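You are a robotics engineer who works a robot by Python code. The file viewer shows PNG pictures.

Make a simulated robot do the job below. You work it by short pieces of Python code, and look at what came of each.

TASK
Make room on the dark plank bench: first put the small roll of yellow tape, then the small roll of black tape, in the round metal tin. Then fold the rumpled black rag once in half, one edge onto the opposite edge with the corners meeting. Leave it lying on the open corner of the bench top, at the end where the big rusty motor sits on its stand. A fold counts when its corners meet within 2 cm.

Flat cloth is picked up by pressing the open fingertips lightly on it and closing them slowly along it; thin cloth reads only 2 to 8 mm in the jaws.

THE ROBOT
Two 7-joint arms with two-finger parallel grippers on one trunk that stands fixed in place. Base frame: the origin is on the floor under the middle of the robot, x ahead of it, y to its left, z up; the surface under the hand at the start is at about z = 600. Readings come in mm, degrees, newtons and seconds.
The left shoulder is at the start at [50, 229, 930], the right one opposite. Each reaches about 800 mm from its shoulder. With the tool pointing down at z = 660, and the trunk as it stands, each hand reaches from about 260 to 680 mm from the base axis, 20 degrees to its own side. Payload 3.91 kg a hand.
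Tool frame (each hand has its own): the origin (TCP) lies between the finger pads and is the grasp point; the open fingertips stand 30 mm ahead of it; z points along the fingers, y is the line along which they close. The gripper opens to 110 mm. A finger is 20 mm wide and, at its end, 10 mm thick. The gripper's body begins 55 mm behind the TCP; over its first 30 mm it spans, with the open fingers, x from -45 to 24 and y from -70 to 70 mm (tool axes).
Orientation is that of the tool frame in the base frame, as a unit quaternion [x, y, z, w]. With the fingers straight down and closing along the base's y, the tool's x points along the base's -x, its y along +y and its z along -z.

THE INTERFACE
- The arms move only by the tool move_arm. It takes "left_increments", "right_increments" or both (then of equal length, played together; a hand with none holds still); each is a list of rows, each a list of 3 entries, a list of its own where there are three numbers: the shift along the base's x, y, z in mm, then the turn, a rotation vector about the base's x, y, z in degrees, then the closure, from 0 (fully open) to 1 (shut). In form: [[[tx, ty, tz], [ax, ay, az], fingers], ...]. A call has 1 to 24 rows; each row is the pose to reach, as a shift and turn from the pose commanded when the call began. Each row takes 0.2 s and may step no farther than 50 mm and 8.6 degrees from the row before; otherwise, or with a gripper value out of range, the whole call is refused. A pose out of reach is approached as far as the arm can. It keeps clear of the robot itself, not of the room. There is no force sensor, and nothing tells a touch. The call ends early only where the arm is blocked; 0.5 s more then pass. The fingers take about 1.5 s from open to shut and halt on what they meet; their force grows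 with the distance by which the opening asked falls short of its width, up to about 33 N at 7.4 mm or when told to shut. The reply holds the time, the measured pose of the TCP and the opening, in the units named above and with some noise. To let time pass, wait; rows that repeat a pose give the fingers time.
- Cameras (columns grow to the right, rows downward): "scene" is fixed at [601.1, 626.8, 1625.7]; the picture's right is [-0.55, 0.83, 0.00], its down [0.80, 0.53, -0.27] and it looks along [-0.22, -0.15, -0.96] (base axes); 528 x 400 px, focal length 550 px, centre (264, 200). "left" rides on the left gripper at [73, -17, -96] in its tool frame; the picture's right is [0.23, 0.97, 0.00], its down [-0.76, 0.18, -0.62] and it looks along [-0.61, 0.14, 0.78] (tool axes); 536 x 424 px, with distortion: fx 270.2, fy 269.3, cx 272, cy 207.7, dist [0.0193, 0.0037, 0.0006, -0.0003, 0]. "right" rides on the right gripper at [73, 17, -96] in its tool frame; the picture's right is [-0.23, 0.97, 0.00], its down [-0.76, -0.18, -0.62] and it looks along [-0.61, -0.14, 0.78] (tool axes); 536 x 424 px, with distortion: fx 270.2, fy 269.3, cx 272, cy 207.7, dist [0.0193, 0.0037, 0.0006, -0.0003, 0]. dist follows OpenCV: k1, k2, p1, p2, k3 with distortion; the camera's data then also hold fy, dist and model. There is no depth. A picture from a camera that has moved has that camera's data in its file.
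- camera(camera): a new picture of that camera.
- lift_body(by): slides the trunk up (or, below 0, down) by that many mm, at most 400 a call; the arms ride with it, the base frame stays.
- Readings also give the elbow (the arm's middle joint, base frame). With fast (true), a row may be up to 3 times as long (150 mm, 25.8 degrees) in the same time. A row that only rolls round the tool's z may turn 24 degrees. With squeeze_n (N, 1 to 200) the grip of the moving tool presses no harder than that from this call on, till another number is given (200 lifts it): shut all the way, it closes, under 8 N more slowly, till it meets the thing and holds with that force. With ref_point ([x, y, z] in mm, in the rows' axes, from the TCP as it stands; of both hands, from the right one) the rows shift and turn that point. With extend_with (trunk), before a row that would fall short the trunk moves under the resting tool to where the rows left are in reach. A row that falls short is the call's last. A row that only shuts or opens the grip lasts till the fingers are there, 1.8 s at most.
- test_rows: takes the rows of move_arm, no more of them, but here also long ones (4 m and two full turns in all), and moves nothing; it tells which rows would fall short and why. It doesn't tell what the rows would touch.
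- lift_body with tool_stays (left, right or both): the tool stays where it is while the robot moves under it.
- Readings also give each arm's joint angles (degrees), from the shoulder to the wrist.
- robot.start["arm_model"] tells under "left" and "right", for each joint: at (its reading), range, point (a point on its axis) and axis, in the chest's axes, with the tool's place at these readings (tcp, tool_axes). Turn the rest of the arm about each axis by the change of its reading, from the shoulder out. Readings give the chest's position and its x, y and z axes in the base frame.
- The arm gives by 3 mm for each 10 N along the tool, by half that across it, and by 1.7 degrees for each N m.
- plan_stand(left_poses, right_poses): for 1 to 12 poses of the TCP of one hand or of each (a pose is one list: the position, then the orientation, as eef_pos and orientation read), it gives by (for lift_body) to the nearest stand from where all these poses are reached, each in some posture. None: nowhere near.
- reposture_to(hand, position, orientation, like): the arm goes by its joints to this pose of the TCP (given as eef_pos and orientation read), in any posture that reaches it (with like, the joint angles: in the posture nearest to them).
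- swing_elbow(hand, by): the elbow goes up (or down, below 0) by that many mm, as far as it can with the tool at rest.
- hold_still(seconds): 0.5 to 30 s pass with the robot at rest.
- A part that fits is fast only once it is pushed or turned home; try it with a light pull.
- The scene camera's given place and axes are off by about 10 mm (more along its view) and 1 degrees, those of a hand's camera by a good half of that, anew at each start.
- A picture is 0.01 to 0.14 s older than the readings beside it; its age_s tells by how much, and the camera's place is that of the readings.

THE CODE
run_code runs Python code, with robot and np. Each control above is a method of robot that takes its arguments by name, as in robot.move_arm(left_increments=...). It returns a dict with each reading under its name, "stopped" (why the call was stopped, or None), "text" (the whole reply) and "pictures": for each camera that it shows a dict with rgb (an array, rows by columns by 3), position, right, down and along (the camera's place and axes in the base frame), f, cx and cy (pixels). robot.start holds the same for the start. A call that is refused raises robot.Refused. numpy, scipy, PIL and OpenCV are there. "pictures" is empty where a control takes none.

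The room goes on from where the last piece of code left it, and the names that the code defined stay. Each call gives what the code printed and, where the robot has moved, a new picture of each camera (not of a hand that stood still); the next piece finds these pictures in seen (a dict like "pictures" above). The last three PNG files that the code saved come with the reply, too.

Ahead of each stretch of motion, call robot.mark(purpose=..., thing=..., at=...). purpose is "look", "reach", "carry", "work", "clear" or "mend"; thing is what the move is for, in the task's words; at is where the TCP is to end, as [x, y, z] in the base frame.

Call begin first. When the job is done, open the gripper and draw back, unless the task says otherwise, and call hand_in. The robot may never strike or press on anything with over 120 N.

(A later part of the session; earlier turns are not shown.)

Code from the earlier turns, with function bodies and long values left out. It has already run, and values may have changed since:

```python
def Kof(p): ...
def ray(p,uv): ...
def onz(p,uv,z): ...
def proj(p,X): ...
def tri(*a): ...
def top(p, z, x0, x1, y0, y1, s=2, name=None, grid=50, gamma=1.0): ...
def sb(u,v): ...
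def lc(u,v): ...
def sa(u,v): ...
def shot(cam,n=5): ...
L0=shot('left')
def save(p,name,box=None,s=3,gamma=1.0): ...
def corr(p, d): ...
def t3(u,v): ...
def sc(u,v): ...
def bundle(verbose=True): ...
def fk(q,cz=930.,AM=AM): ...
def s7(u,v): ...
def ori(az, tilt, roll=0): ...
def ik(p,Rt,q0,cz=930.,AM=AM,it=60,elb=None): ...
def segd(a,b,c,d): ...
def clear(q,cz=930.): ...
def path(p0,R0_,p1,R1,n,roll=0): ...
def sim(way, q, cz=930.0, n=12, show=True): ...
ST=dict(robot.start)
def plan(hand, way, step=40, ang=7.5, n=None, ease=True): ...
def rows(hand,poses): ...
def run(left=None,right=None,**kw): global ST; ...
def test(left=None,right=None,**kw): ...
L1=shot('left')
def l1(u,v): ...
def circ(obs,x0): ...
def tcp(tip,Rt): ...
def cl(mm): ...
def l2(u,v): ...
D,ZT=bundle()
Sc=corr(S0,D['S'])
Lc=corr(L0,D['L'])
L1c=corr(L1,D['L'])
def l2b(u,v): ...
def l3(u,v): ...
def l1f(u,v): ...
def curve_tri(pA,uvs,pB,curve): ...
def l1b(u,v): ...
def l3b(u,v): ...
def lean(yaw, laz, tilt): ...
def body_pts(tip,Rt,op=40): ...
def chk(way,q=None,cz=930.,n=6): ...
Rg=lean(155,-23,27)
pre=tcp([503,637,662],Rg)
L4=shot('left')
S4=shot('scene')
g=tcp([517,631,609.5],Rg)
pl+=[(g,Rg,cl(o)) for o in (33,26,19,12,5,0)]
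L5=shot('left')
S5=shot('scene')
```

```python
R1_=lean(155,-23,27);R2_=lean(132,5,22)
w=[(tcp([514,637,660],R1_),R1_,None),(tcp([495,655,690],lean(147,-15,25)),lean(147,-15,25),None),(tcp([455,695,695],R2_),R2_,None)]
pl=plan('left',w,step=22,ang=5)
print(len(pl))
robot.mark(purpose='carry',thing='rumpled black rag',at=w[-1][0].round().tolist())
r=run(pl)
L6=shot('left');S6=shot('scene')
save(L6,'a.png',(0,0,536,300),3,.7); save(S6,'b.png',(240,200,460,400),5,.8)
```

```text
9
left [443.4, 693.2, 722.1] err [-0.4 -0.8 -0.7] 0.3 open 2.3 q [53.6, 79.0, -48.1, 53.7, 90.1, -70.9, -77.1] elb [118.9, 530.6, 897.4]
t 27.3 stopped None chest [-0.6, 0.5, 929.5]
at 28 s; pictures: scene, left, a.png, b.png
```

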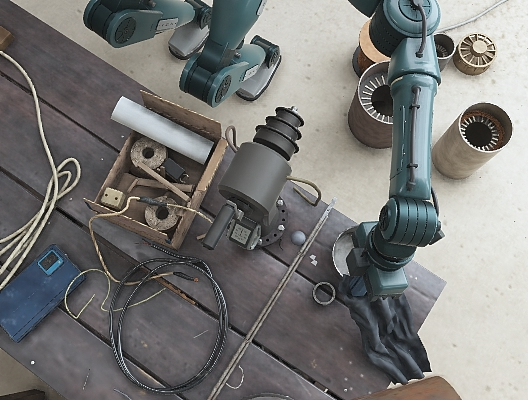

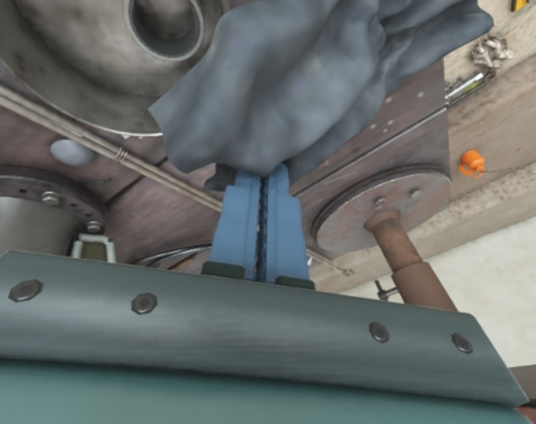

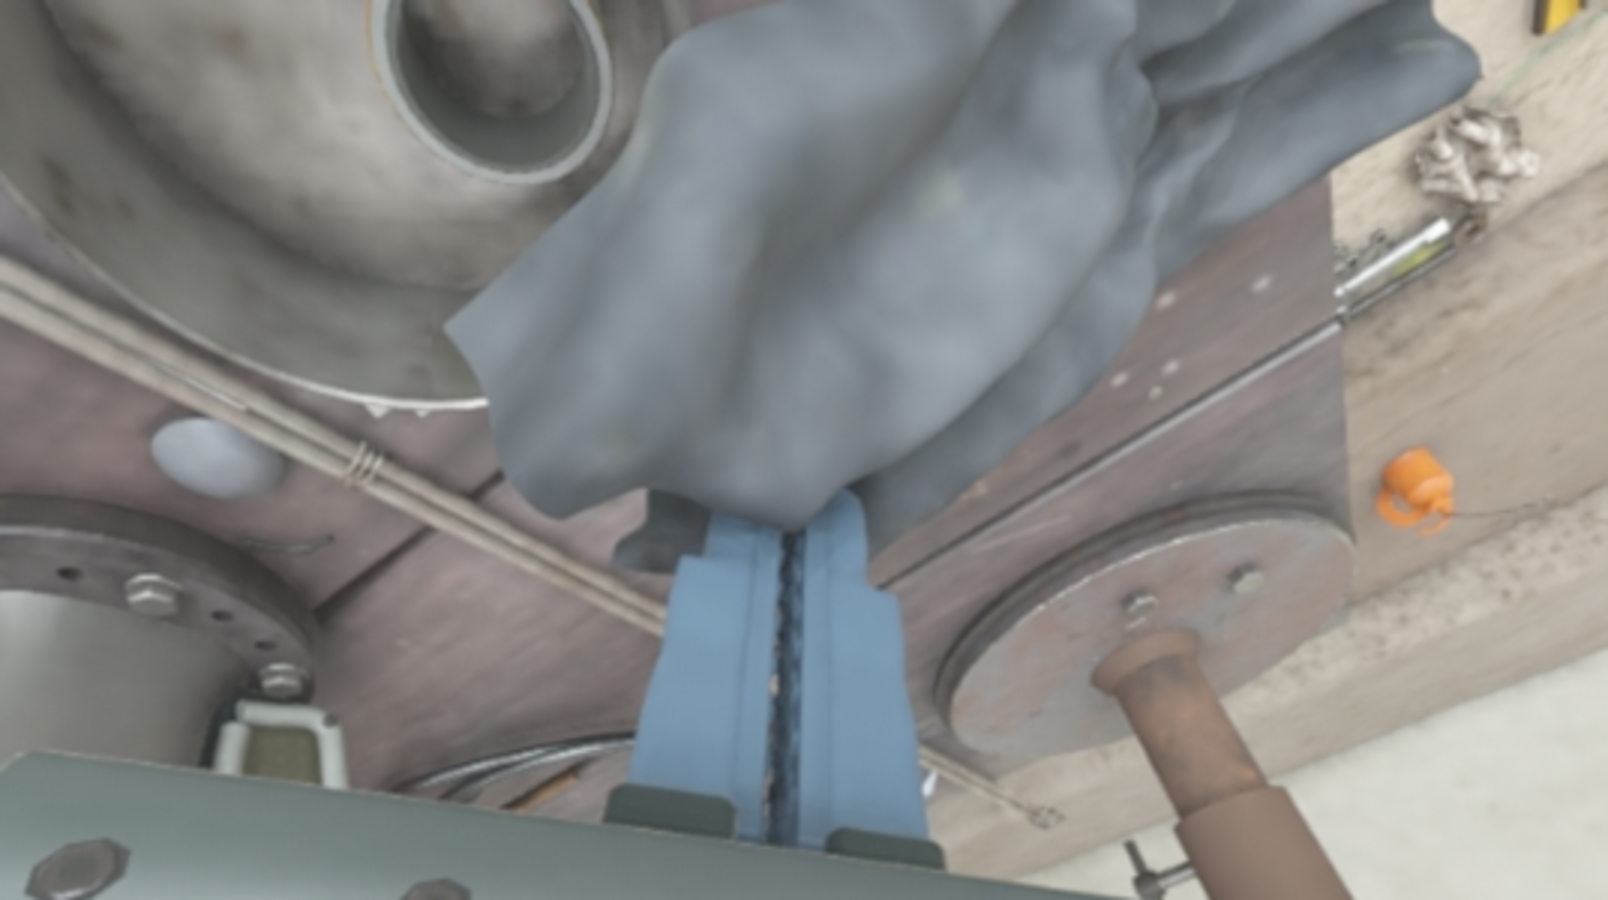

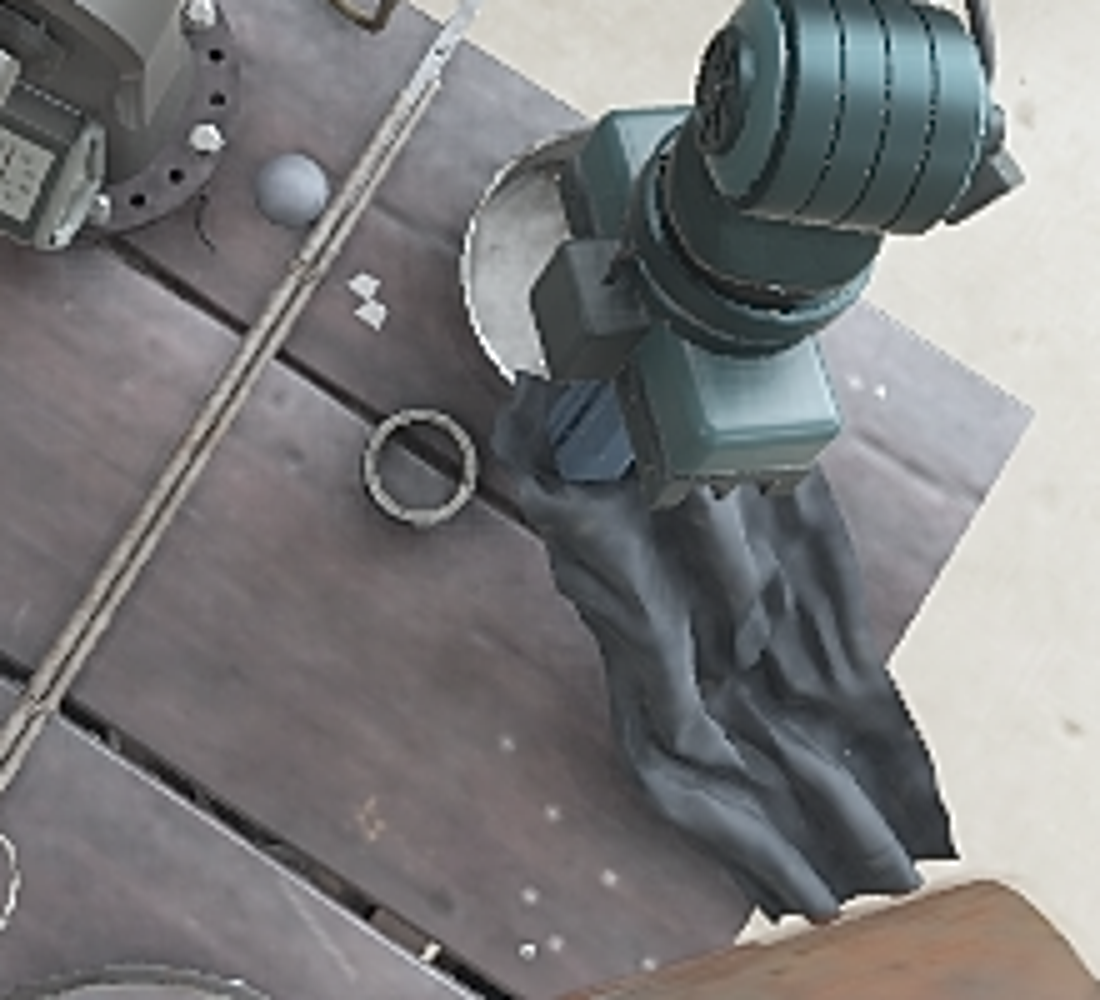

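```python
L6c=corr(L6,D['L']);L5c=corr(L5,D['L']);L4c=corr(L4,D['L'])
def s5(u,v): return (240+u/5-.5,200+v/5-.5)
for a in [(760,912),(835,912),(920,885),(957,857)]:
    print(a,[onz(Sc,s5(*a),z).round() for z in (604,640)], [tri((Sc,s5(*a)),(L6c,t3(*b))) for b in [(1478,68),(1435,15)]])
print('dots',tri((Sc,s5(528,950)),(L6c,t3(1156,392))))
print('roll',onz(Sc,s5(421,466),623),onz(Sc,s5(363,466),623),onz(Sc,s5(479,466),623))
top(corr(S6,D['S']),620,300,680,560,900,3.5,'a.png',gamma=.7)
```

```text
(760, 912) [array([541., 838., 604.]), array([544., 830., 640.])] [(array([536.8, 847.7, 619.6]), [13.9, 13.9]), (array([535.7, 851.8, 598.2]), [13.5, 13.5])]
(835, 912) [array([527., 860., 604.]), array([530., 851., 640.])] [(array([527.9, 856.1, 626. ]), [1.6, 1.6]), (array([526.6, 860.2, 605.3]), [0.9, 0.9])]
(920, 885) [array([502., 880., 604.]), array([506., 871., 640.])] [(array([510.6, 859.2, 641.5]), [11.4, 11.4]), (array([508.9, 863. , 622.9]), [12.3, 12.3])]
(957, 857) [array([487., 886., 604.]), array([491., 876., 640.])] [(array([498.9, 857.1, 652.6]), [16.5, 16.5]), (array([497.1, 860.6, 635.5]), [17.5, 17.5])]
dots (array([597.5, 778.4, 604.7]), [0.8, 0.8])
roll [480.00767462 656.53557888 623.        ] [491.5781371  639.39504601 623.        ] [468.44337957 673.66697529 623.        ]
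at 28 s; pictures: a.png
```

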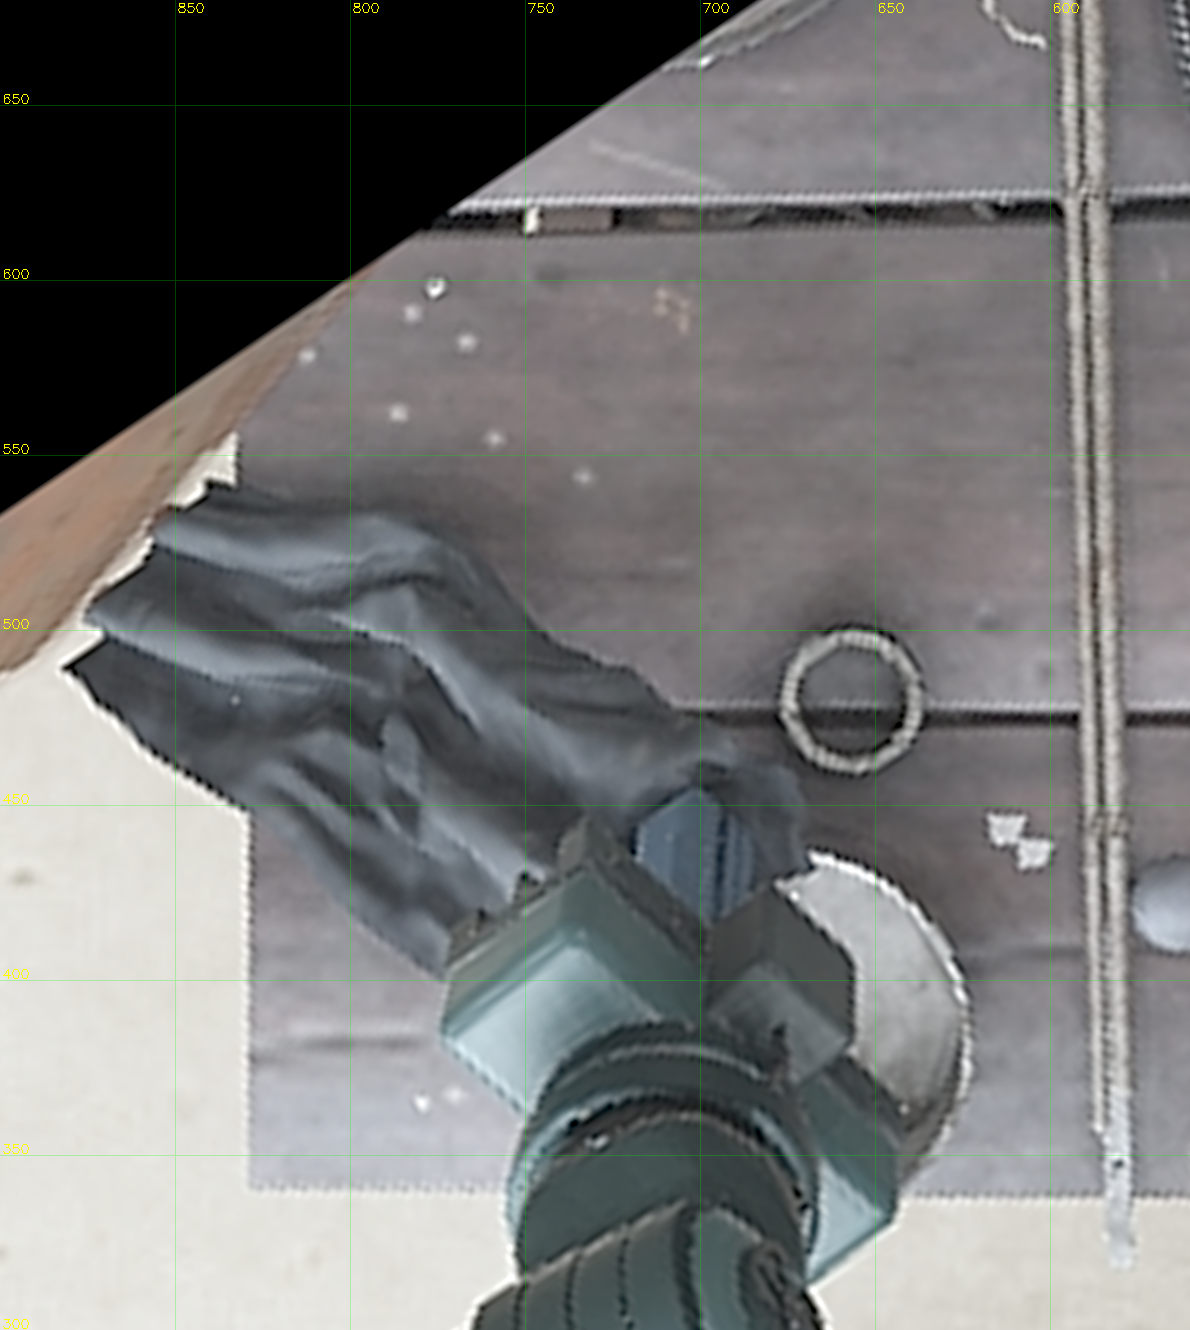

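```python
Ra=lean(105,8,20);Rb=lean(78,20,18)
q=chk([((435,712,705),Ra),((405,738,705),Rb)])
w=[(tcp([435,712,705],Ra),Ra,None),(tcp([405,738,705],Rb),Rb,None)]
pl=plan('left',w,step=22,ang=6.5)
print(len(pl));test(pl)
robot.mark(purpose='carry',thing='rumpled black rag',at=w[-1][0].round().tolist())
r=run(pl)
L7=shot('left');S7=shot('scene')
save(L7,'a.png',(0,0,536,300),3,.7); top(corr(S7,D['S']),620,280,680,560,920,3,'b.png',gamma=.7)
```

```text
[435 712 705] q [  55.   80.  -48.   52.   89.  -74. -107.] e 0.0 elb [112. 532. 903.] wr [360. 702. 912.] clr [205, 150, 149] body 101 lowz 761.0
[405 738 705] q [  54.   83.  -49.   52.   88.  -74. -136.] e 0.0 elb [100. 535. 909.] wr [341. 715. 914.] clr [217, 169, 166] body 120 lowz 765.0
10
every row is in reach
left [396.6, 736.4, 733.7] err [0.3 1.6 0.2] 0.4 open 2.3 q [53.0, 82.4, -47.1, 50.9, 86.7, -74.6, -135.9] elb [101.2, 531.7, 909.5]
t 30.2 stopped None chest [-0.4, 0.6, 929.5]
at 30 s; pictures: scene, left, a.png, b.png
```

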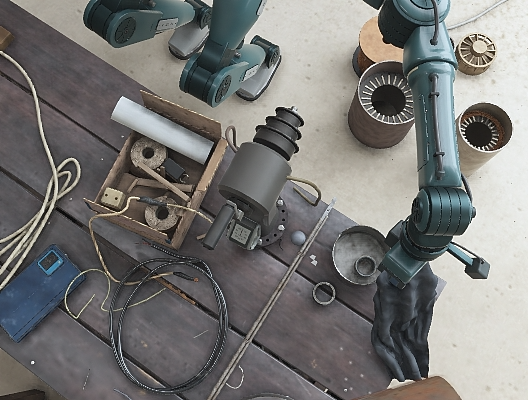

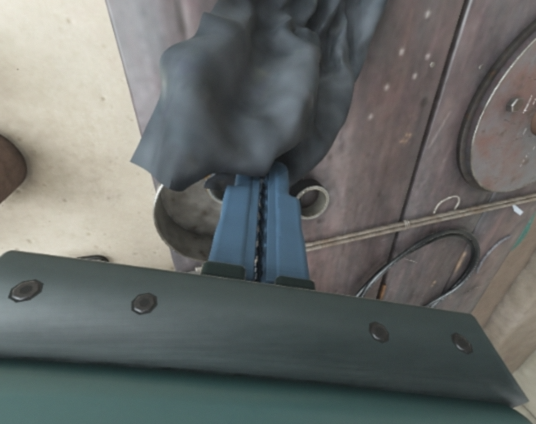

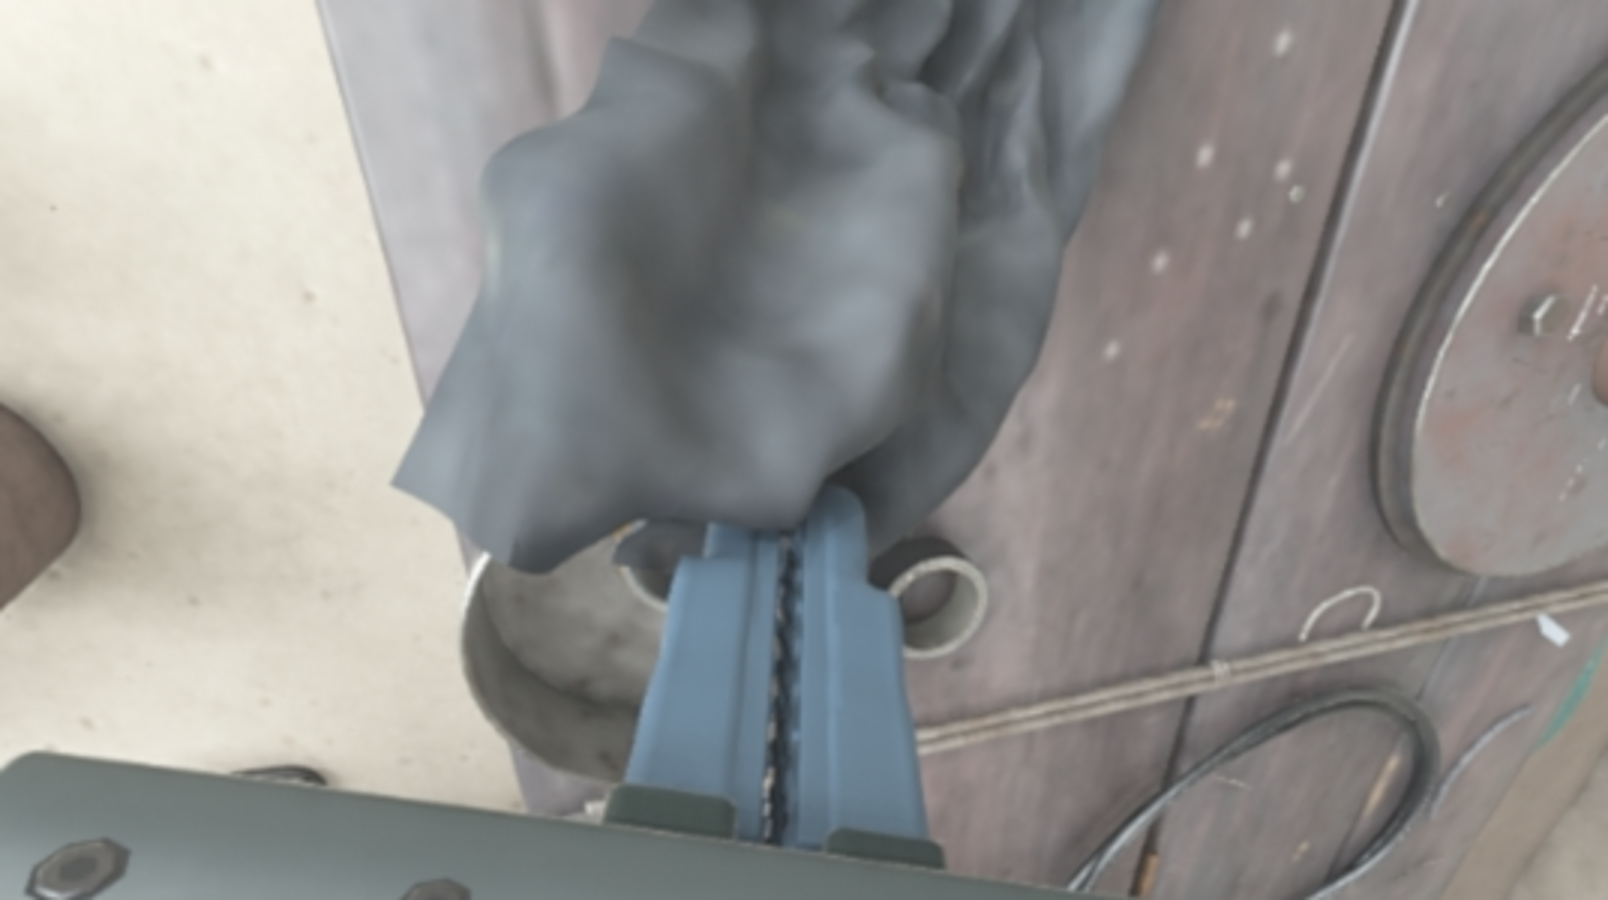

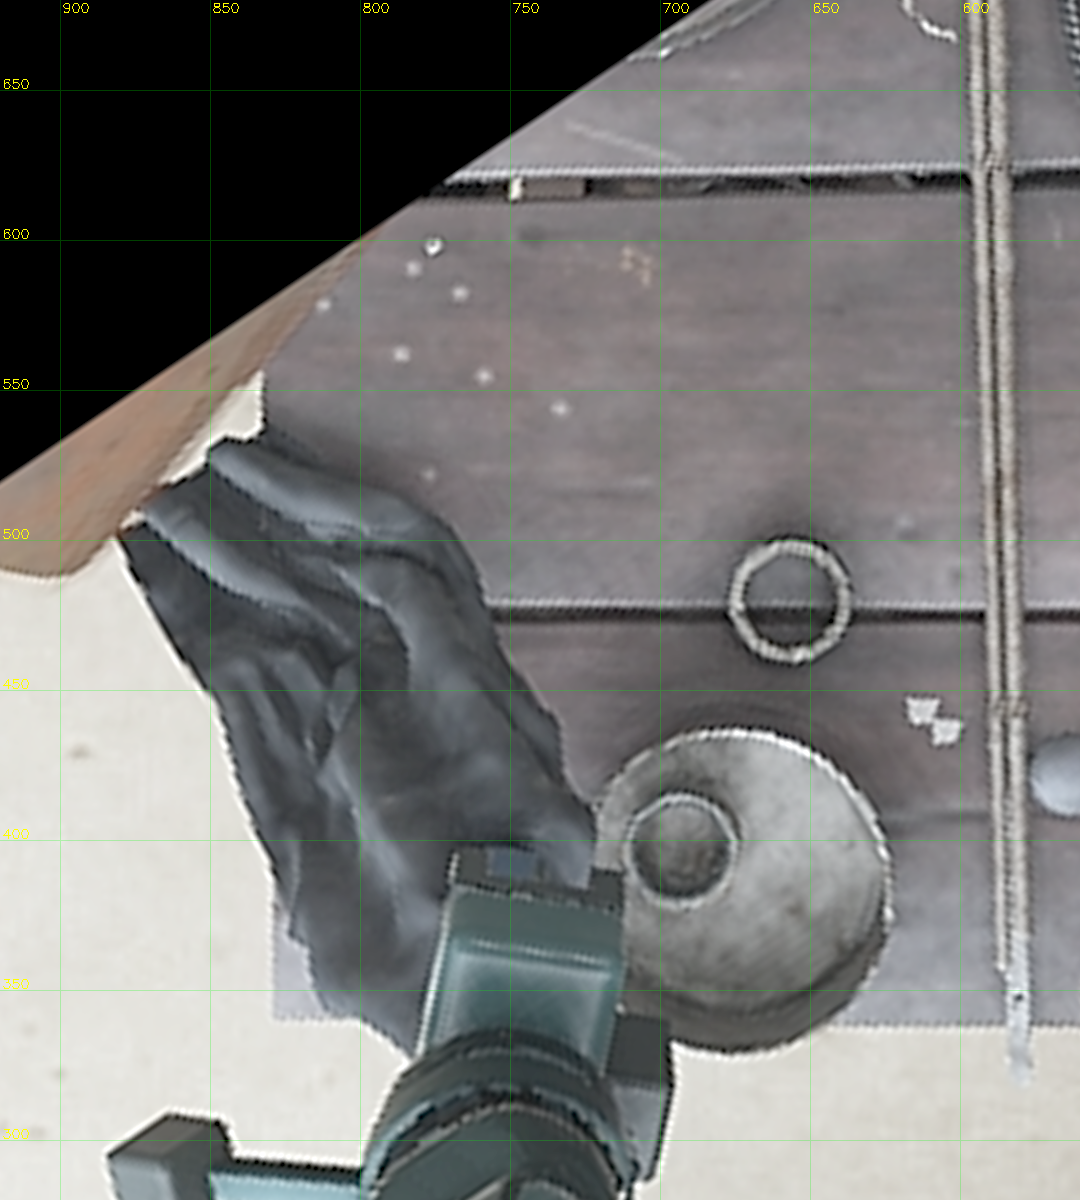

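```python
save(L0,'a.png',(460,300,536,424),10,.7)
save(L1,'b.png',(110,230,260,300),10,.7)
for z in range(850,1400,75):
    X=onz(Sc,sb(1060,1115),z); X2=onz(Sc,sb(560,1258),z)
    print(X.round(),proj(Lc,X).round(),proj(L1c,X).round(),'|',X2.round(),proj(L1c,X2).round())
for uv in [(215,274),(205,271),(165,270)]:
    print([onz(L1c,uv,z).round() for z in (800,850,900)])
```

```text
[516. 831. 850.] [[547. 336.]] [[255. 284.]] | [604. 756. 850.] [[182. 280.]]
[525. 811. 925.] [[578. 398.]] [[232. 338.]] | [604. 743. 925.] [[159. 332.]]
[ 534.  791. 1000.] [[625. 489.]] [[203. 408.]] | [ 604.  731. 1000.] [[128. 401.]]
[ 542.  771. 1075.] [[707. 641.]] [[162. 507.]] | [ 604.  718. 1075.] [[ 86. 496.]]
[ 551.  751. 1150.] [[905. 980.]] [[ 99. 661.]] | [ 604.  705. 1150.] [[ 18. 644.]]
[ 559.  731. 1225.] [[1802. 2470.]] [[-27. 970.]] | [ 604.  693. 1225.] [[-120.  938.]]
[ 568.  711. 1300.] [[17331. 30463.]] [[-469. 2056.]] | [ 604.  680. 1300.] [[-592. 1927.]]
[ 576.  691. 1375.] [[41201880. 87371924.]] [[-4605. 12190.]] | [ 604.  667. 1375.] [[-4577. 10396.]]
[array([676., 850., 800.]), array([530., 770., 850.]), array([383., 690., 900.])]
[array([677., 827., 800.]), array([530., 754., 850.]), array([384., 682., 900.])]
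[array([743., 774., 800.]), array([576., 717., 850.]), array([410., 661., 900.])]
at 30 s; pictures: a.png, b.png
```

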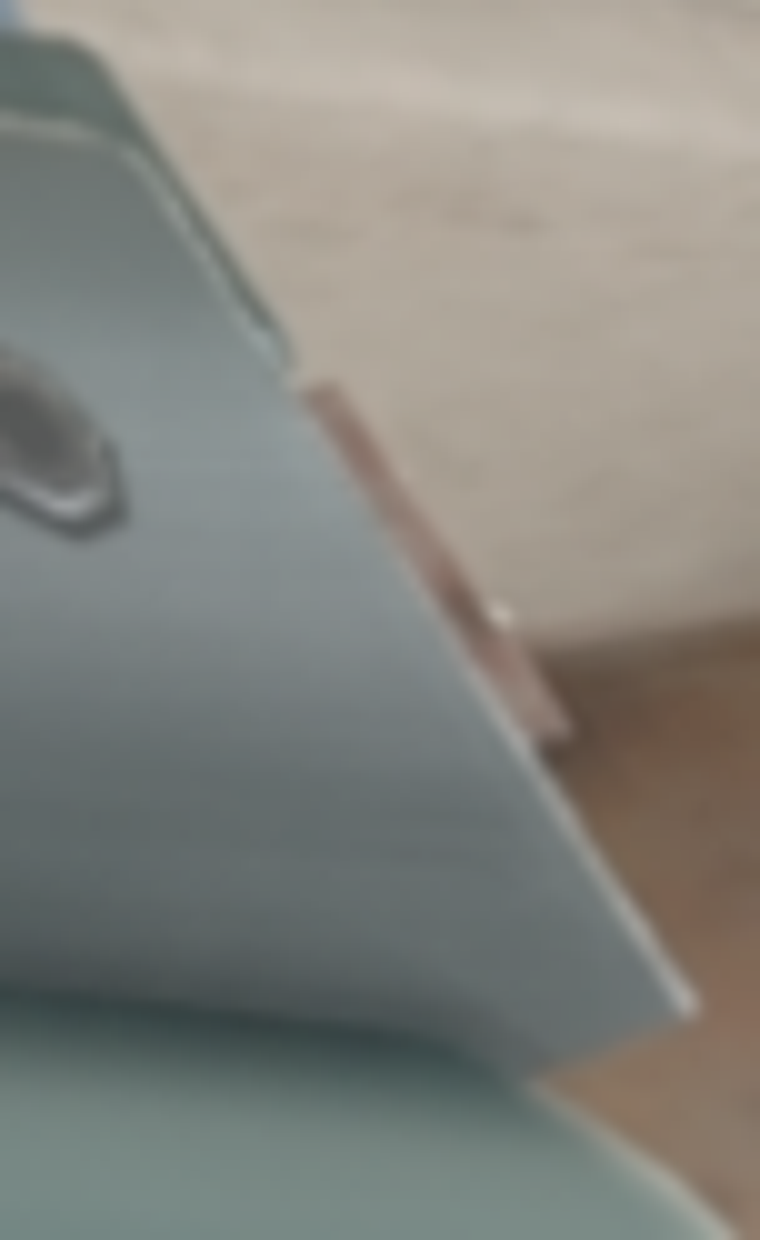

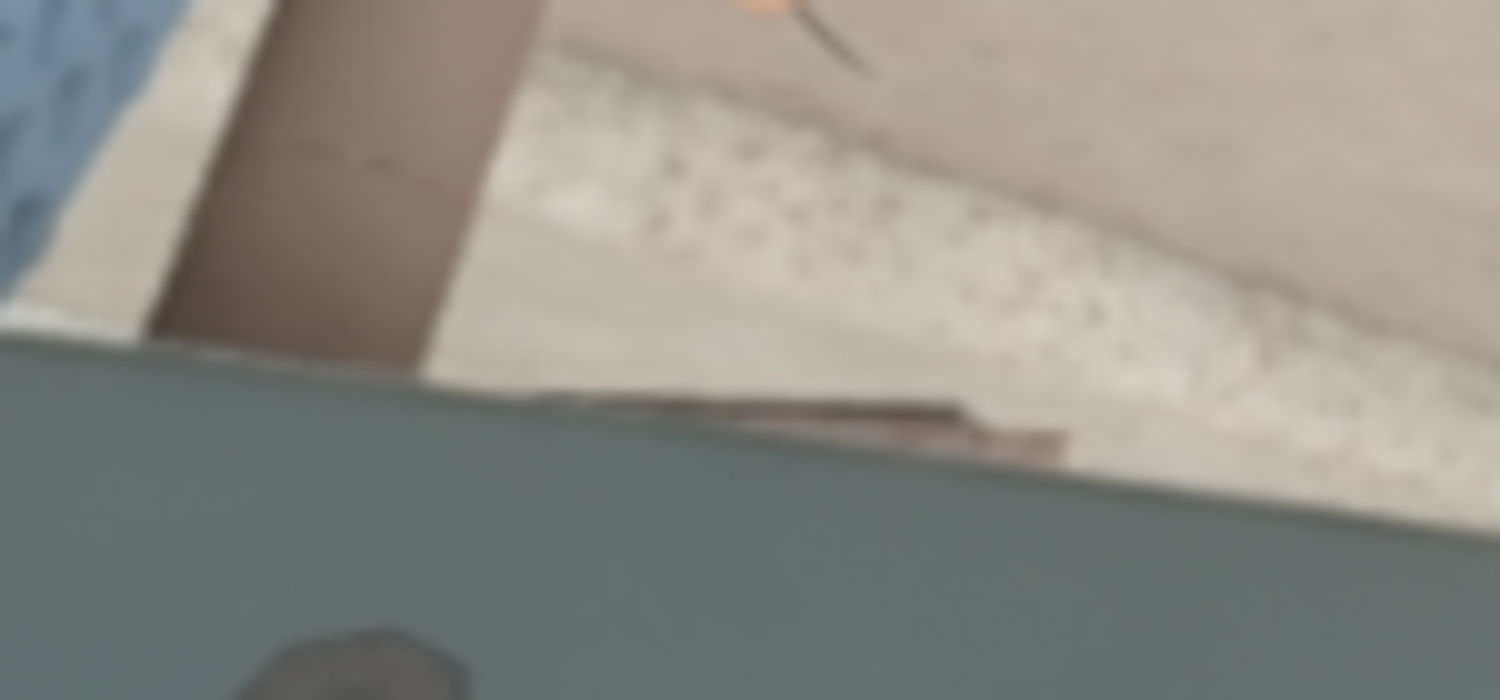

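```python
Rc=lean(82,25,25)
q=chk([((445,730,822),Rc)])
w=[(tcp([425,730,765],lean(80,22,22)),lean(80,22,22),None),(tcp([445,730,822],Rc),Rc,None)]
pl=plan('left',w,step=22,ang=6.5)
print(len(pl));test(pl)
robot.mark(purpose='carry',thing='rumpled black rag',at=w[-1][0].round().tolist())
r=run(pl)
L8=shot('left');S8=shot('scene')
save(L8,'a.png',(0,0,536,300),3,.7); top(corr(S8,D['S']),620,280,680,560,920,3,'b.png',gamma=.7)
```

```text
[445 730 822] q [  72.   78.  -41.   53.   70.  -86. -129.] e 0.0 elb [128. 529. 920.] wr [ 361.  691. 1021.] clr [194, 167, 170] body 126 lowz 870.0
7
every row is in reach
left [434.6, 725.3, 849.4] err [1.1 0.7 0.2] 0.3 open 2.3 q [74.3, 78.0, -44.9, 52.1, 70.8, -86.1, -129.0] elb [128.1, 532.3, 921.6]
t 32.3 stopped None chest [-0.5, 0.5, 929.9]
at 37 s; pictures: scene, left, a.png, b.png
```

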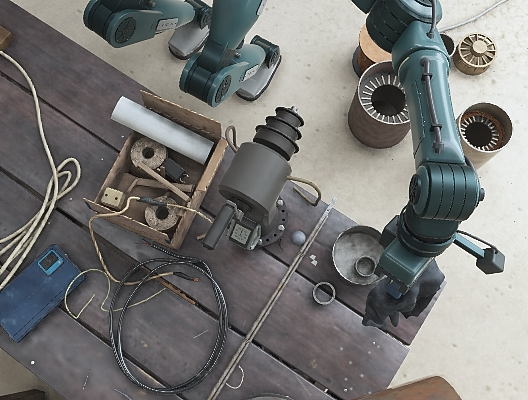

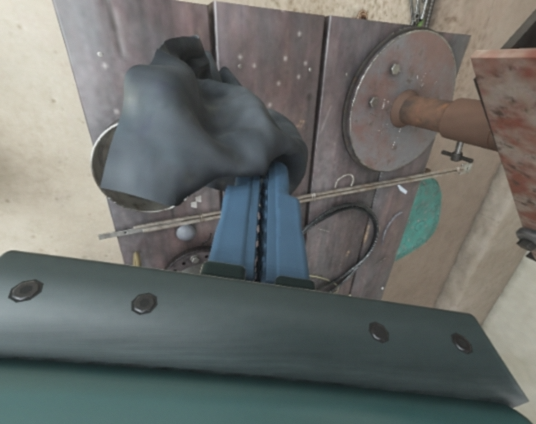

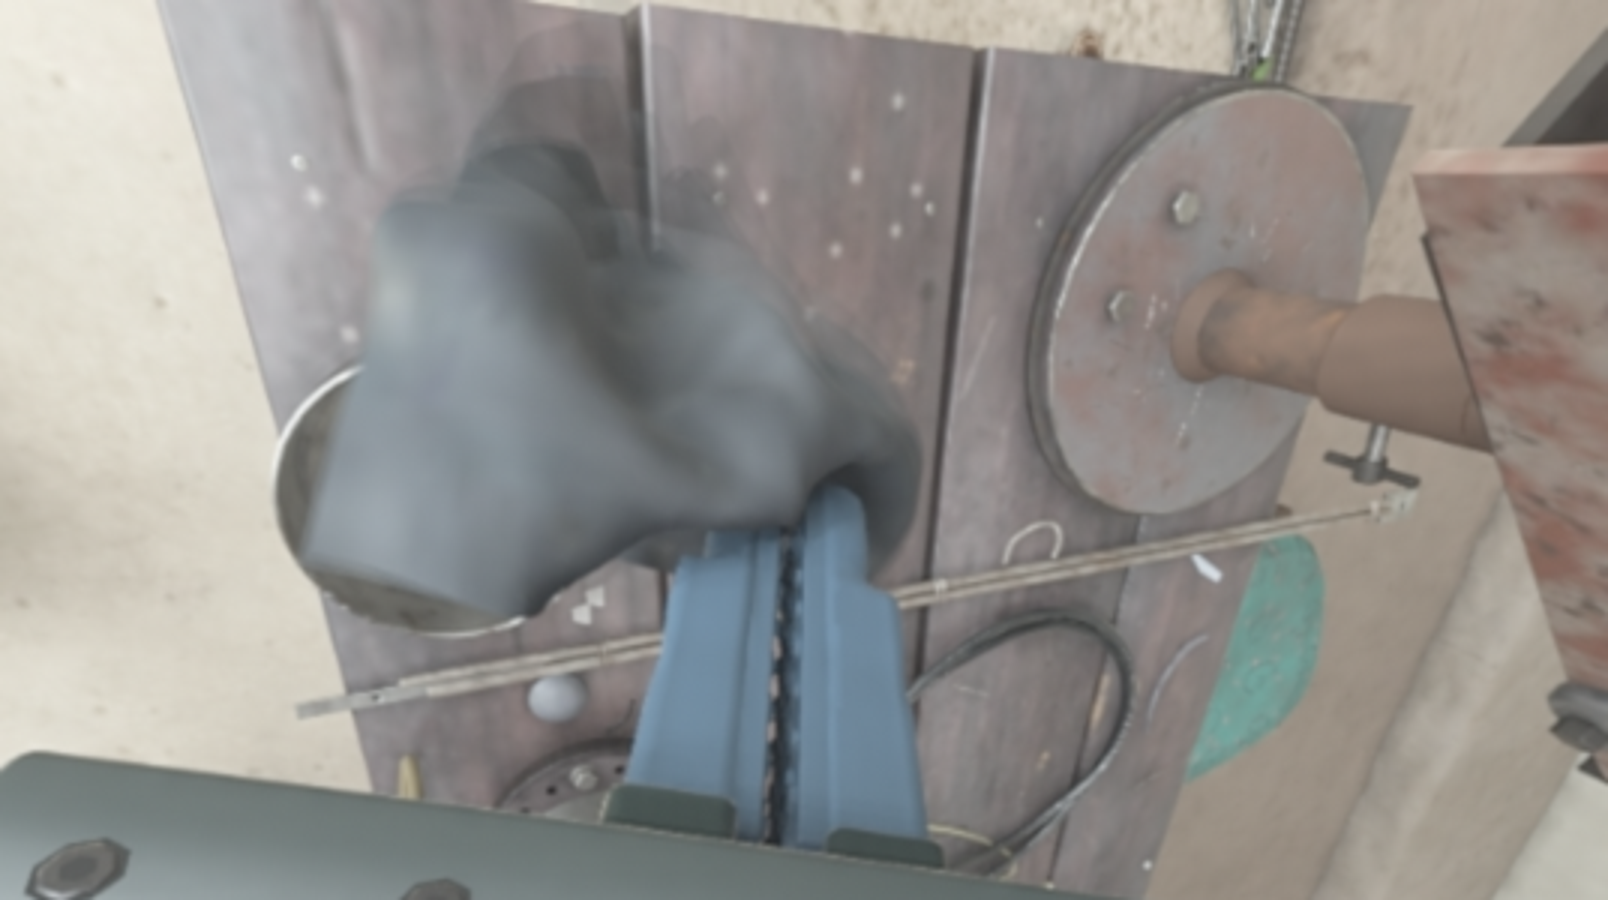

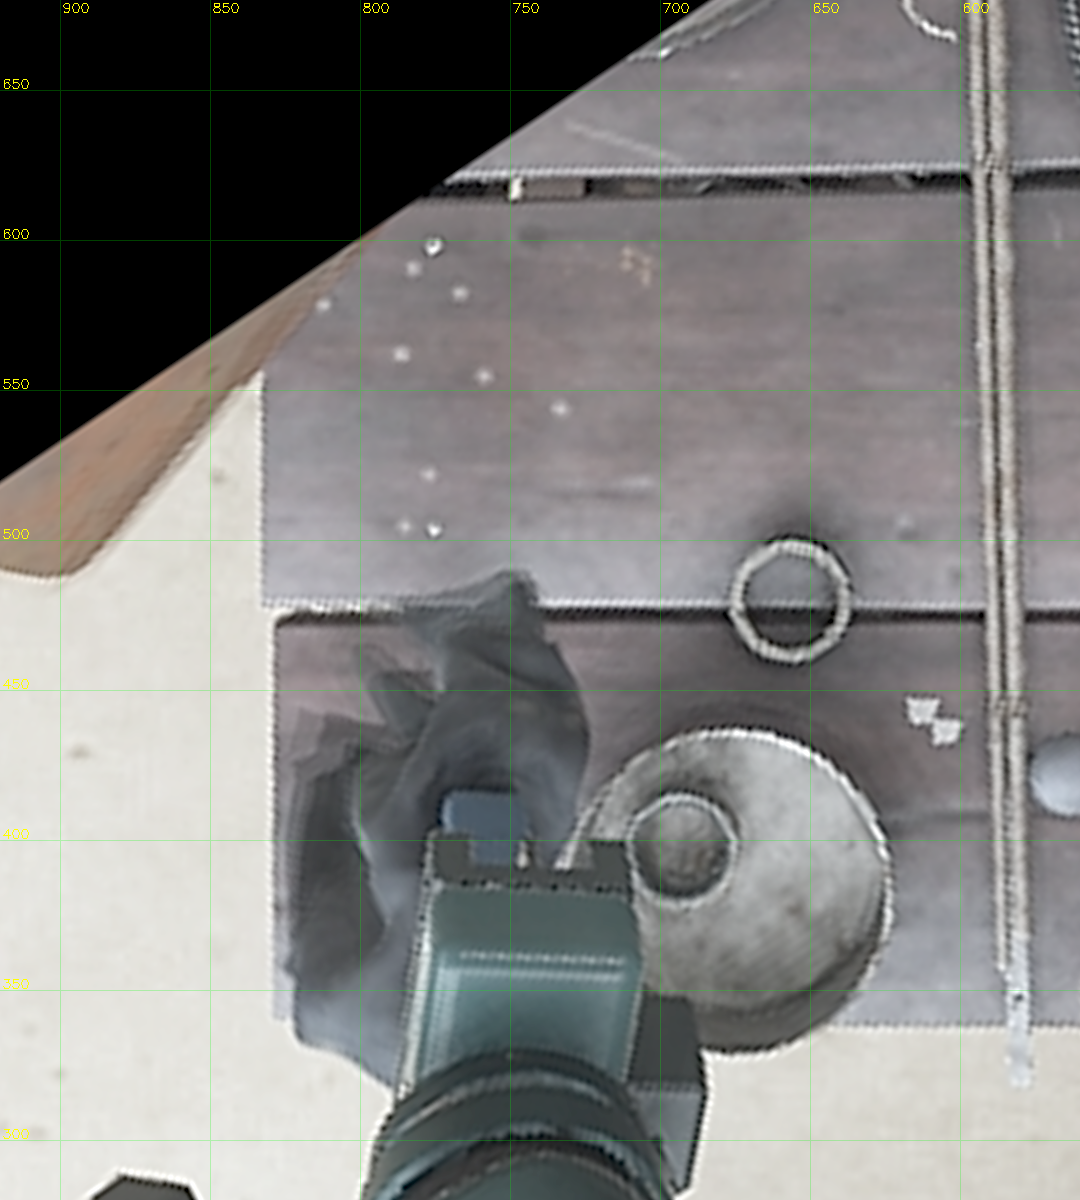

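```python
L8=shot('left',2);S8=shot('scene',2)
L8c=corr(L8,D['L'])
save(L8,'a.png',(60,0,360,240),5,.7); save(S8,'b.png',(330,220,470,360),8,.7)
print('plate corner',tri((L8c,t3(1413,172)),(L1c,(216.5,273))),tri((L8c,t3(1413,172)),(Lc,(517,373))))
```

```text
plate corner (array([563.7, 790.9, 836.1]), [0.1, 0.1]) (array([545.4, 787. , 872.9]), [20.3, 20.3])
at 43 s; pictures: a.png, b.png
```

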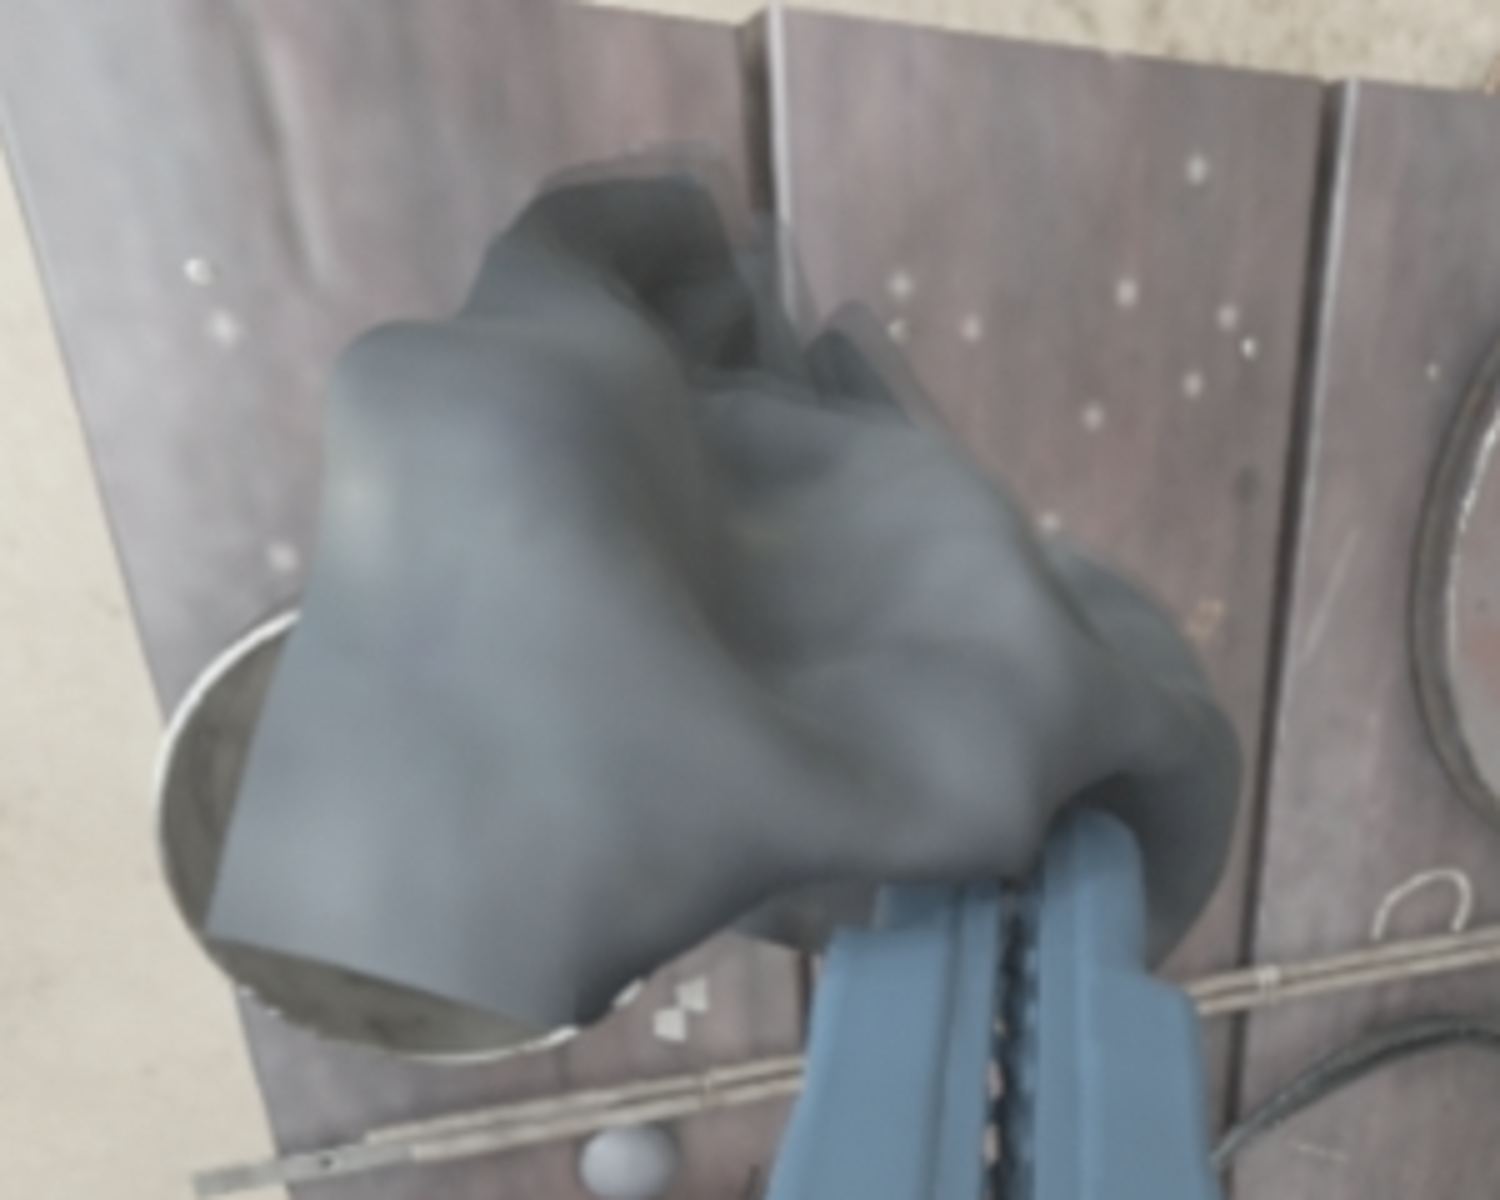

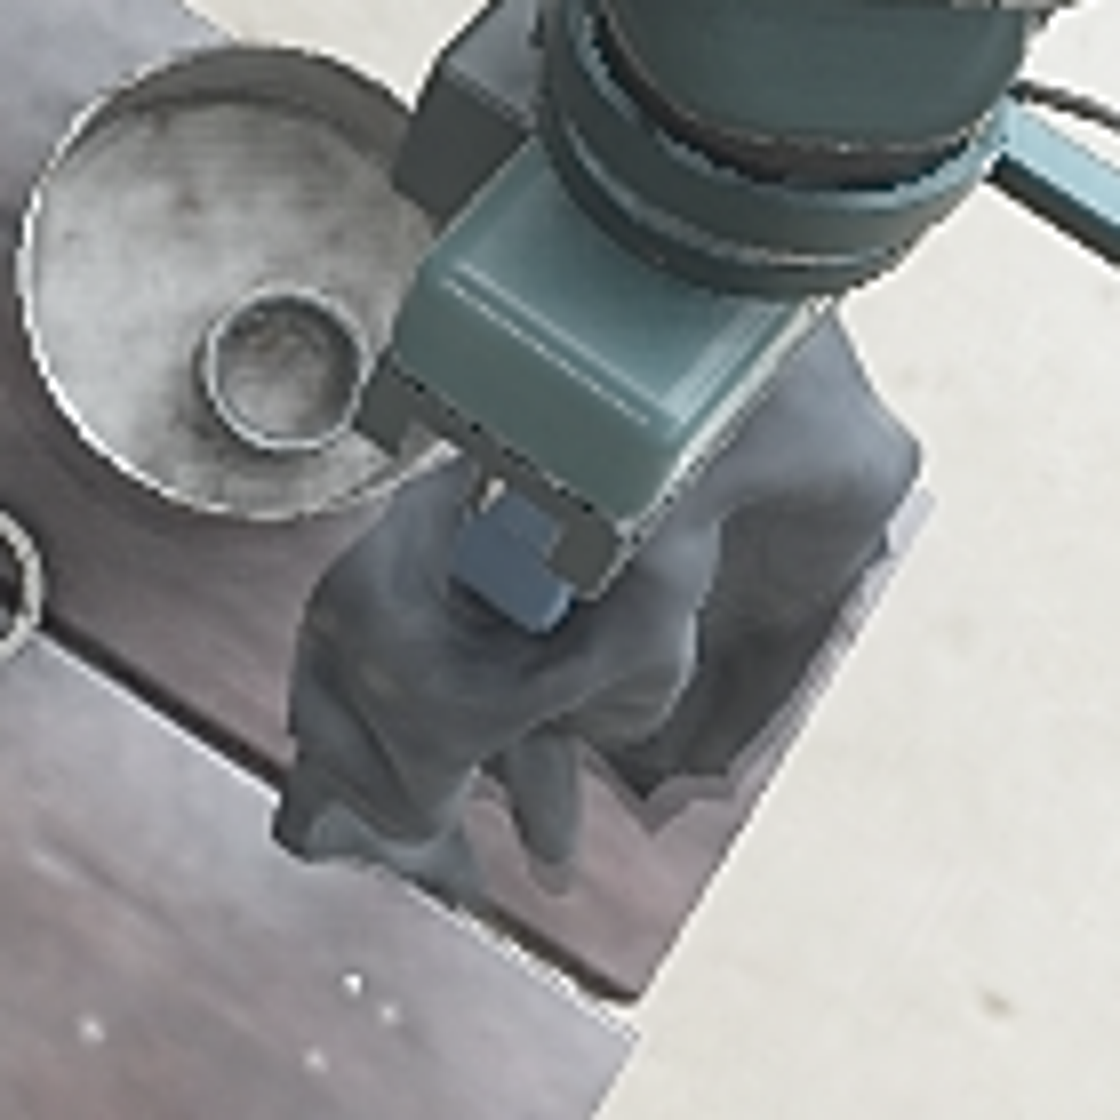

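```python
W=[((478,733,824),lean(56,22,33)),((474,736,800),lean(55,22,33)),((440,742,785),lean(56,25,31)),((385,748,752),lean(60,30,27)),((342,755,700),lean(64,40,22)),((320,759,645),lean(68,50,17)),((317,760,622),lean(70,55,15))]
q=chk(W,n=3)
for t,r_ in W[:2]: print(body_pts(t,r_).max(0).round(),body_pts(t,r_)[-8:].round().tolist())
w=[(tcp(t,r_),r_,None) for t,r_ in W]
pl=plan('left',w,step=22,ang=5.5)
print(len(pl));test(pl)
```

```text
[478 733 824] q [  71.   78.  -45.   53.   75.  -76. -154.] e 0.0 elb [128. 530. 919.] wr [ 367.  688. 1009.] clr [194, 163, 173] body 127 lowz 864.0
[474 736 800] q [  66.   80.  -46.   54.   78.  -72. -154.] e 0.0 elb [117. 532. 916.] wr [363. 691. 985.] clr [203, 164, 168] body 119 lowz 841.0
[440 742 785] q [  60.   87.  -48.   60.   84.  -69. -152.] e 0.0 elb [ 85. 538. 925.] wr [337. 694. 974.] clr [234, 183, 168] body 118 lowz 830.0
[385 748 752] q [  53.   96.  -55.   67.   93.  -63. -148.] e 0.0 elb [ 43. 539. 949.] wr [298. 698. 948.] clr [271, 195, 173] body 115 lowz 803.0
[342 755 700] q [  49.   99.  -63.   69.   96.  -57. -144.] e 0.0 elb [ 33. 538. 957.] wr [279. 702. 904.] clr [280, 192, 177] body 118 lowz 761.0
[320 759 645] q [  46.   96.  -68.   64.   97.  -56. -142.] e 0.0 elb [ 47. 539. 943.] wr [279. 710. 855.] clr [267, 186, 179] body 120 lowz 712.0
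[317 760 622] q [  45.   92.  -69.   61.   97.  -56. -141.] e 0.0 elb [ 59. 539. 931.] wr [284. 713. 835.] clr [256, 181, 177] body 124 lowz 692.0
[495. 808. 998.] [[422.0, 781.0, 939.0], [402.0, 773.0, 973.0], [446.0, 762.0, 949.0], [426.0, 754.0, 982.0], [437.0, 808.0, 955.0], [417.0, 800.0, 988.0], [461.0, 789.0, 965.0], [441.0, 781.0, 998.0]]
[491. 811. 975.] [[419.0, 784.0, 916.0], [399.0, 776.0, 949.0], [443.0, 764.0, 925.0], [423.0, 756.0, 959.0], [435.0, 811.0, 932.0], [415.0, 802.0, 965.0], [459.0, 791.0, 941.0], [438.0, 783.0, 975.0]]
19
every row is in reach
at 46 s; pictures: scene
```

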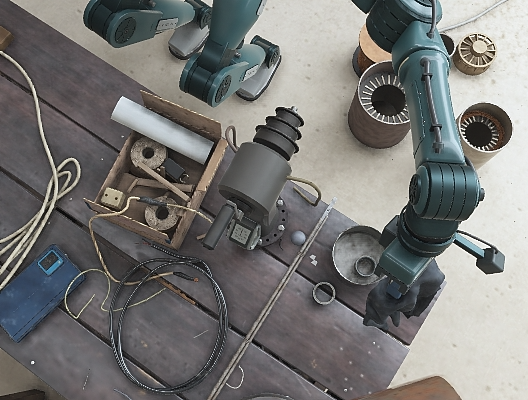

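```python
pl=plan('left',w[:4],step=18,ang=5)
robot.mark(purpose='carry',thing='rumpled black rag',at=w[-1][0].round().tolist())
r=run(pl)
L9=shot('left',2);S9=shot('scene',2)
save(L9,'a.png',(0,0,536,300),3,.7); top(corr(S9,D['S']),612,260,640,580,900,3,'b.png',gamma=.7)
```

```text
left [372.2, 741.8, 778.0] err [-1.   0.6 -0.7] 0.4 open 2.3 q [51.3, 96.4, -54.2, 66.8, 94.3, -62.1, -148.3] elb [43.9, 539.0, 950.3]
t 48.9 stopped None chest [-0.6, 0.5, 929.9]
at 49 s; pictures: scene, left, a.png, b.png
```

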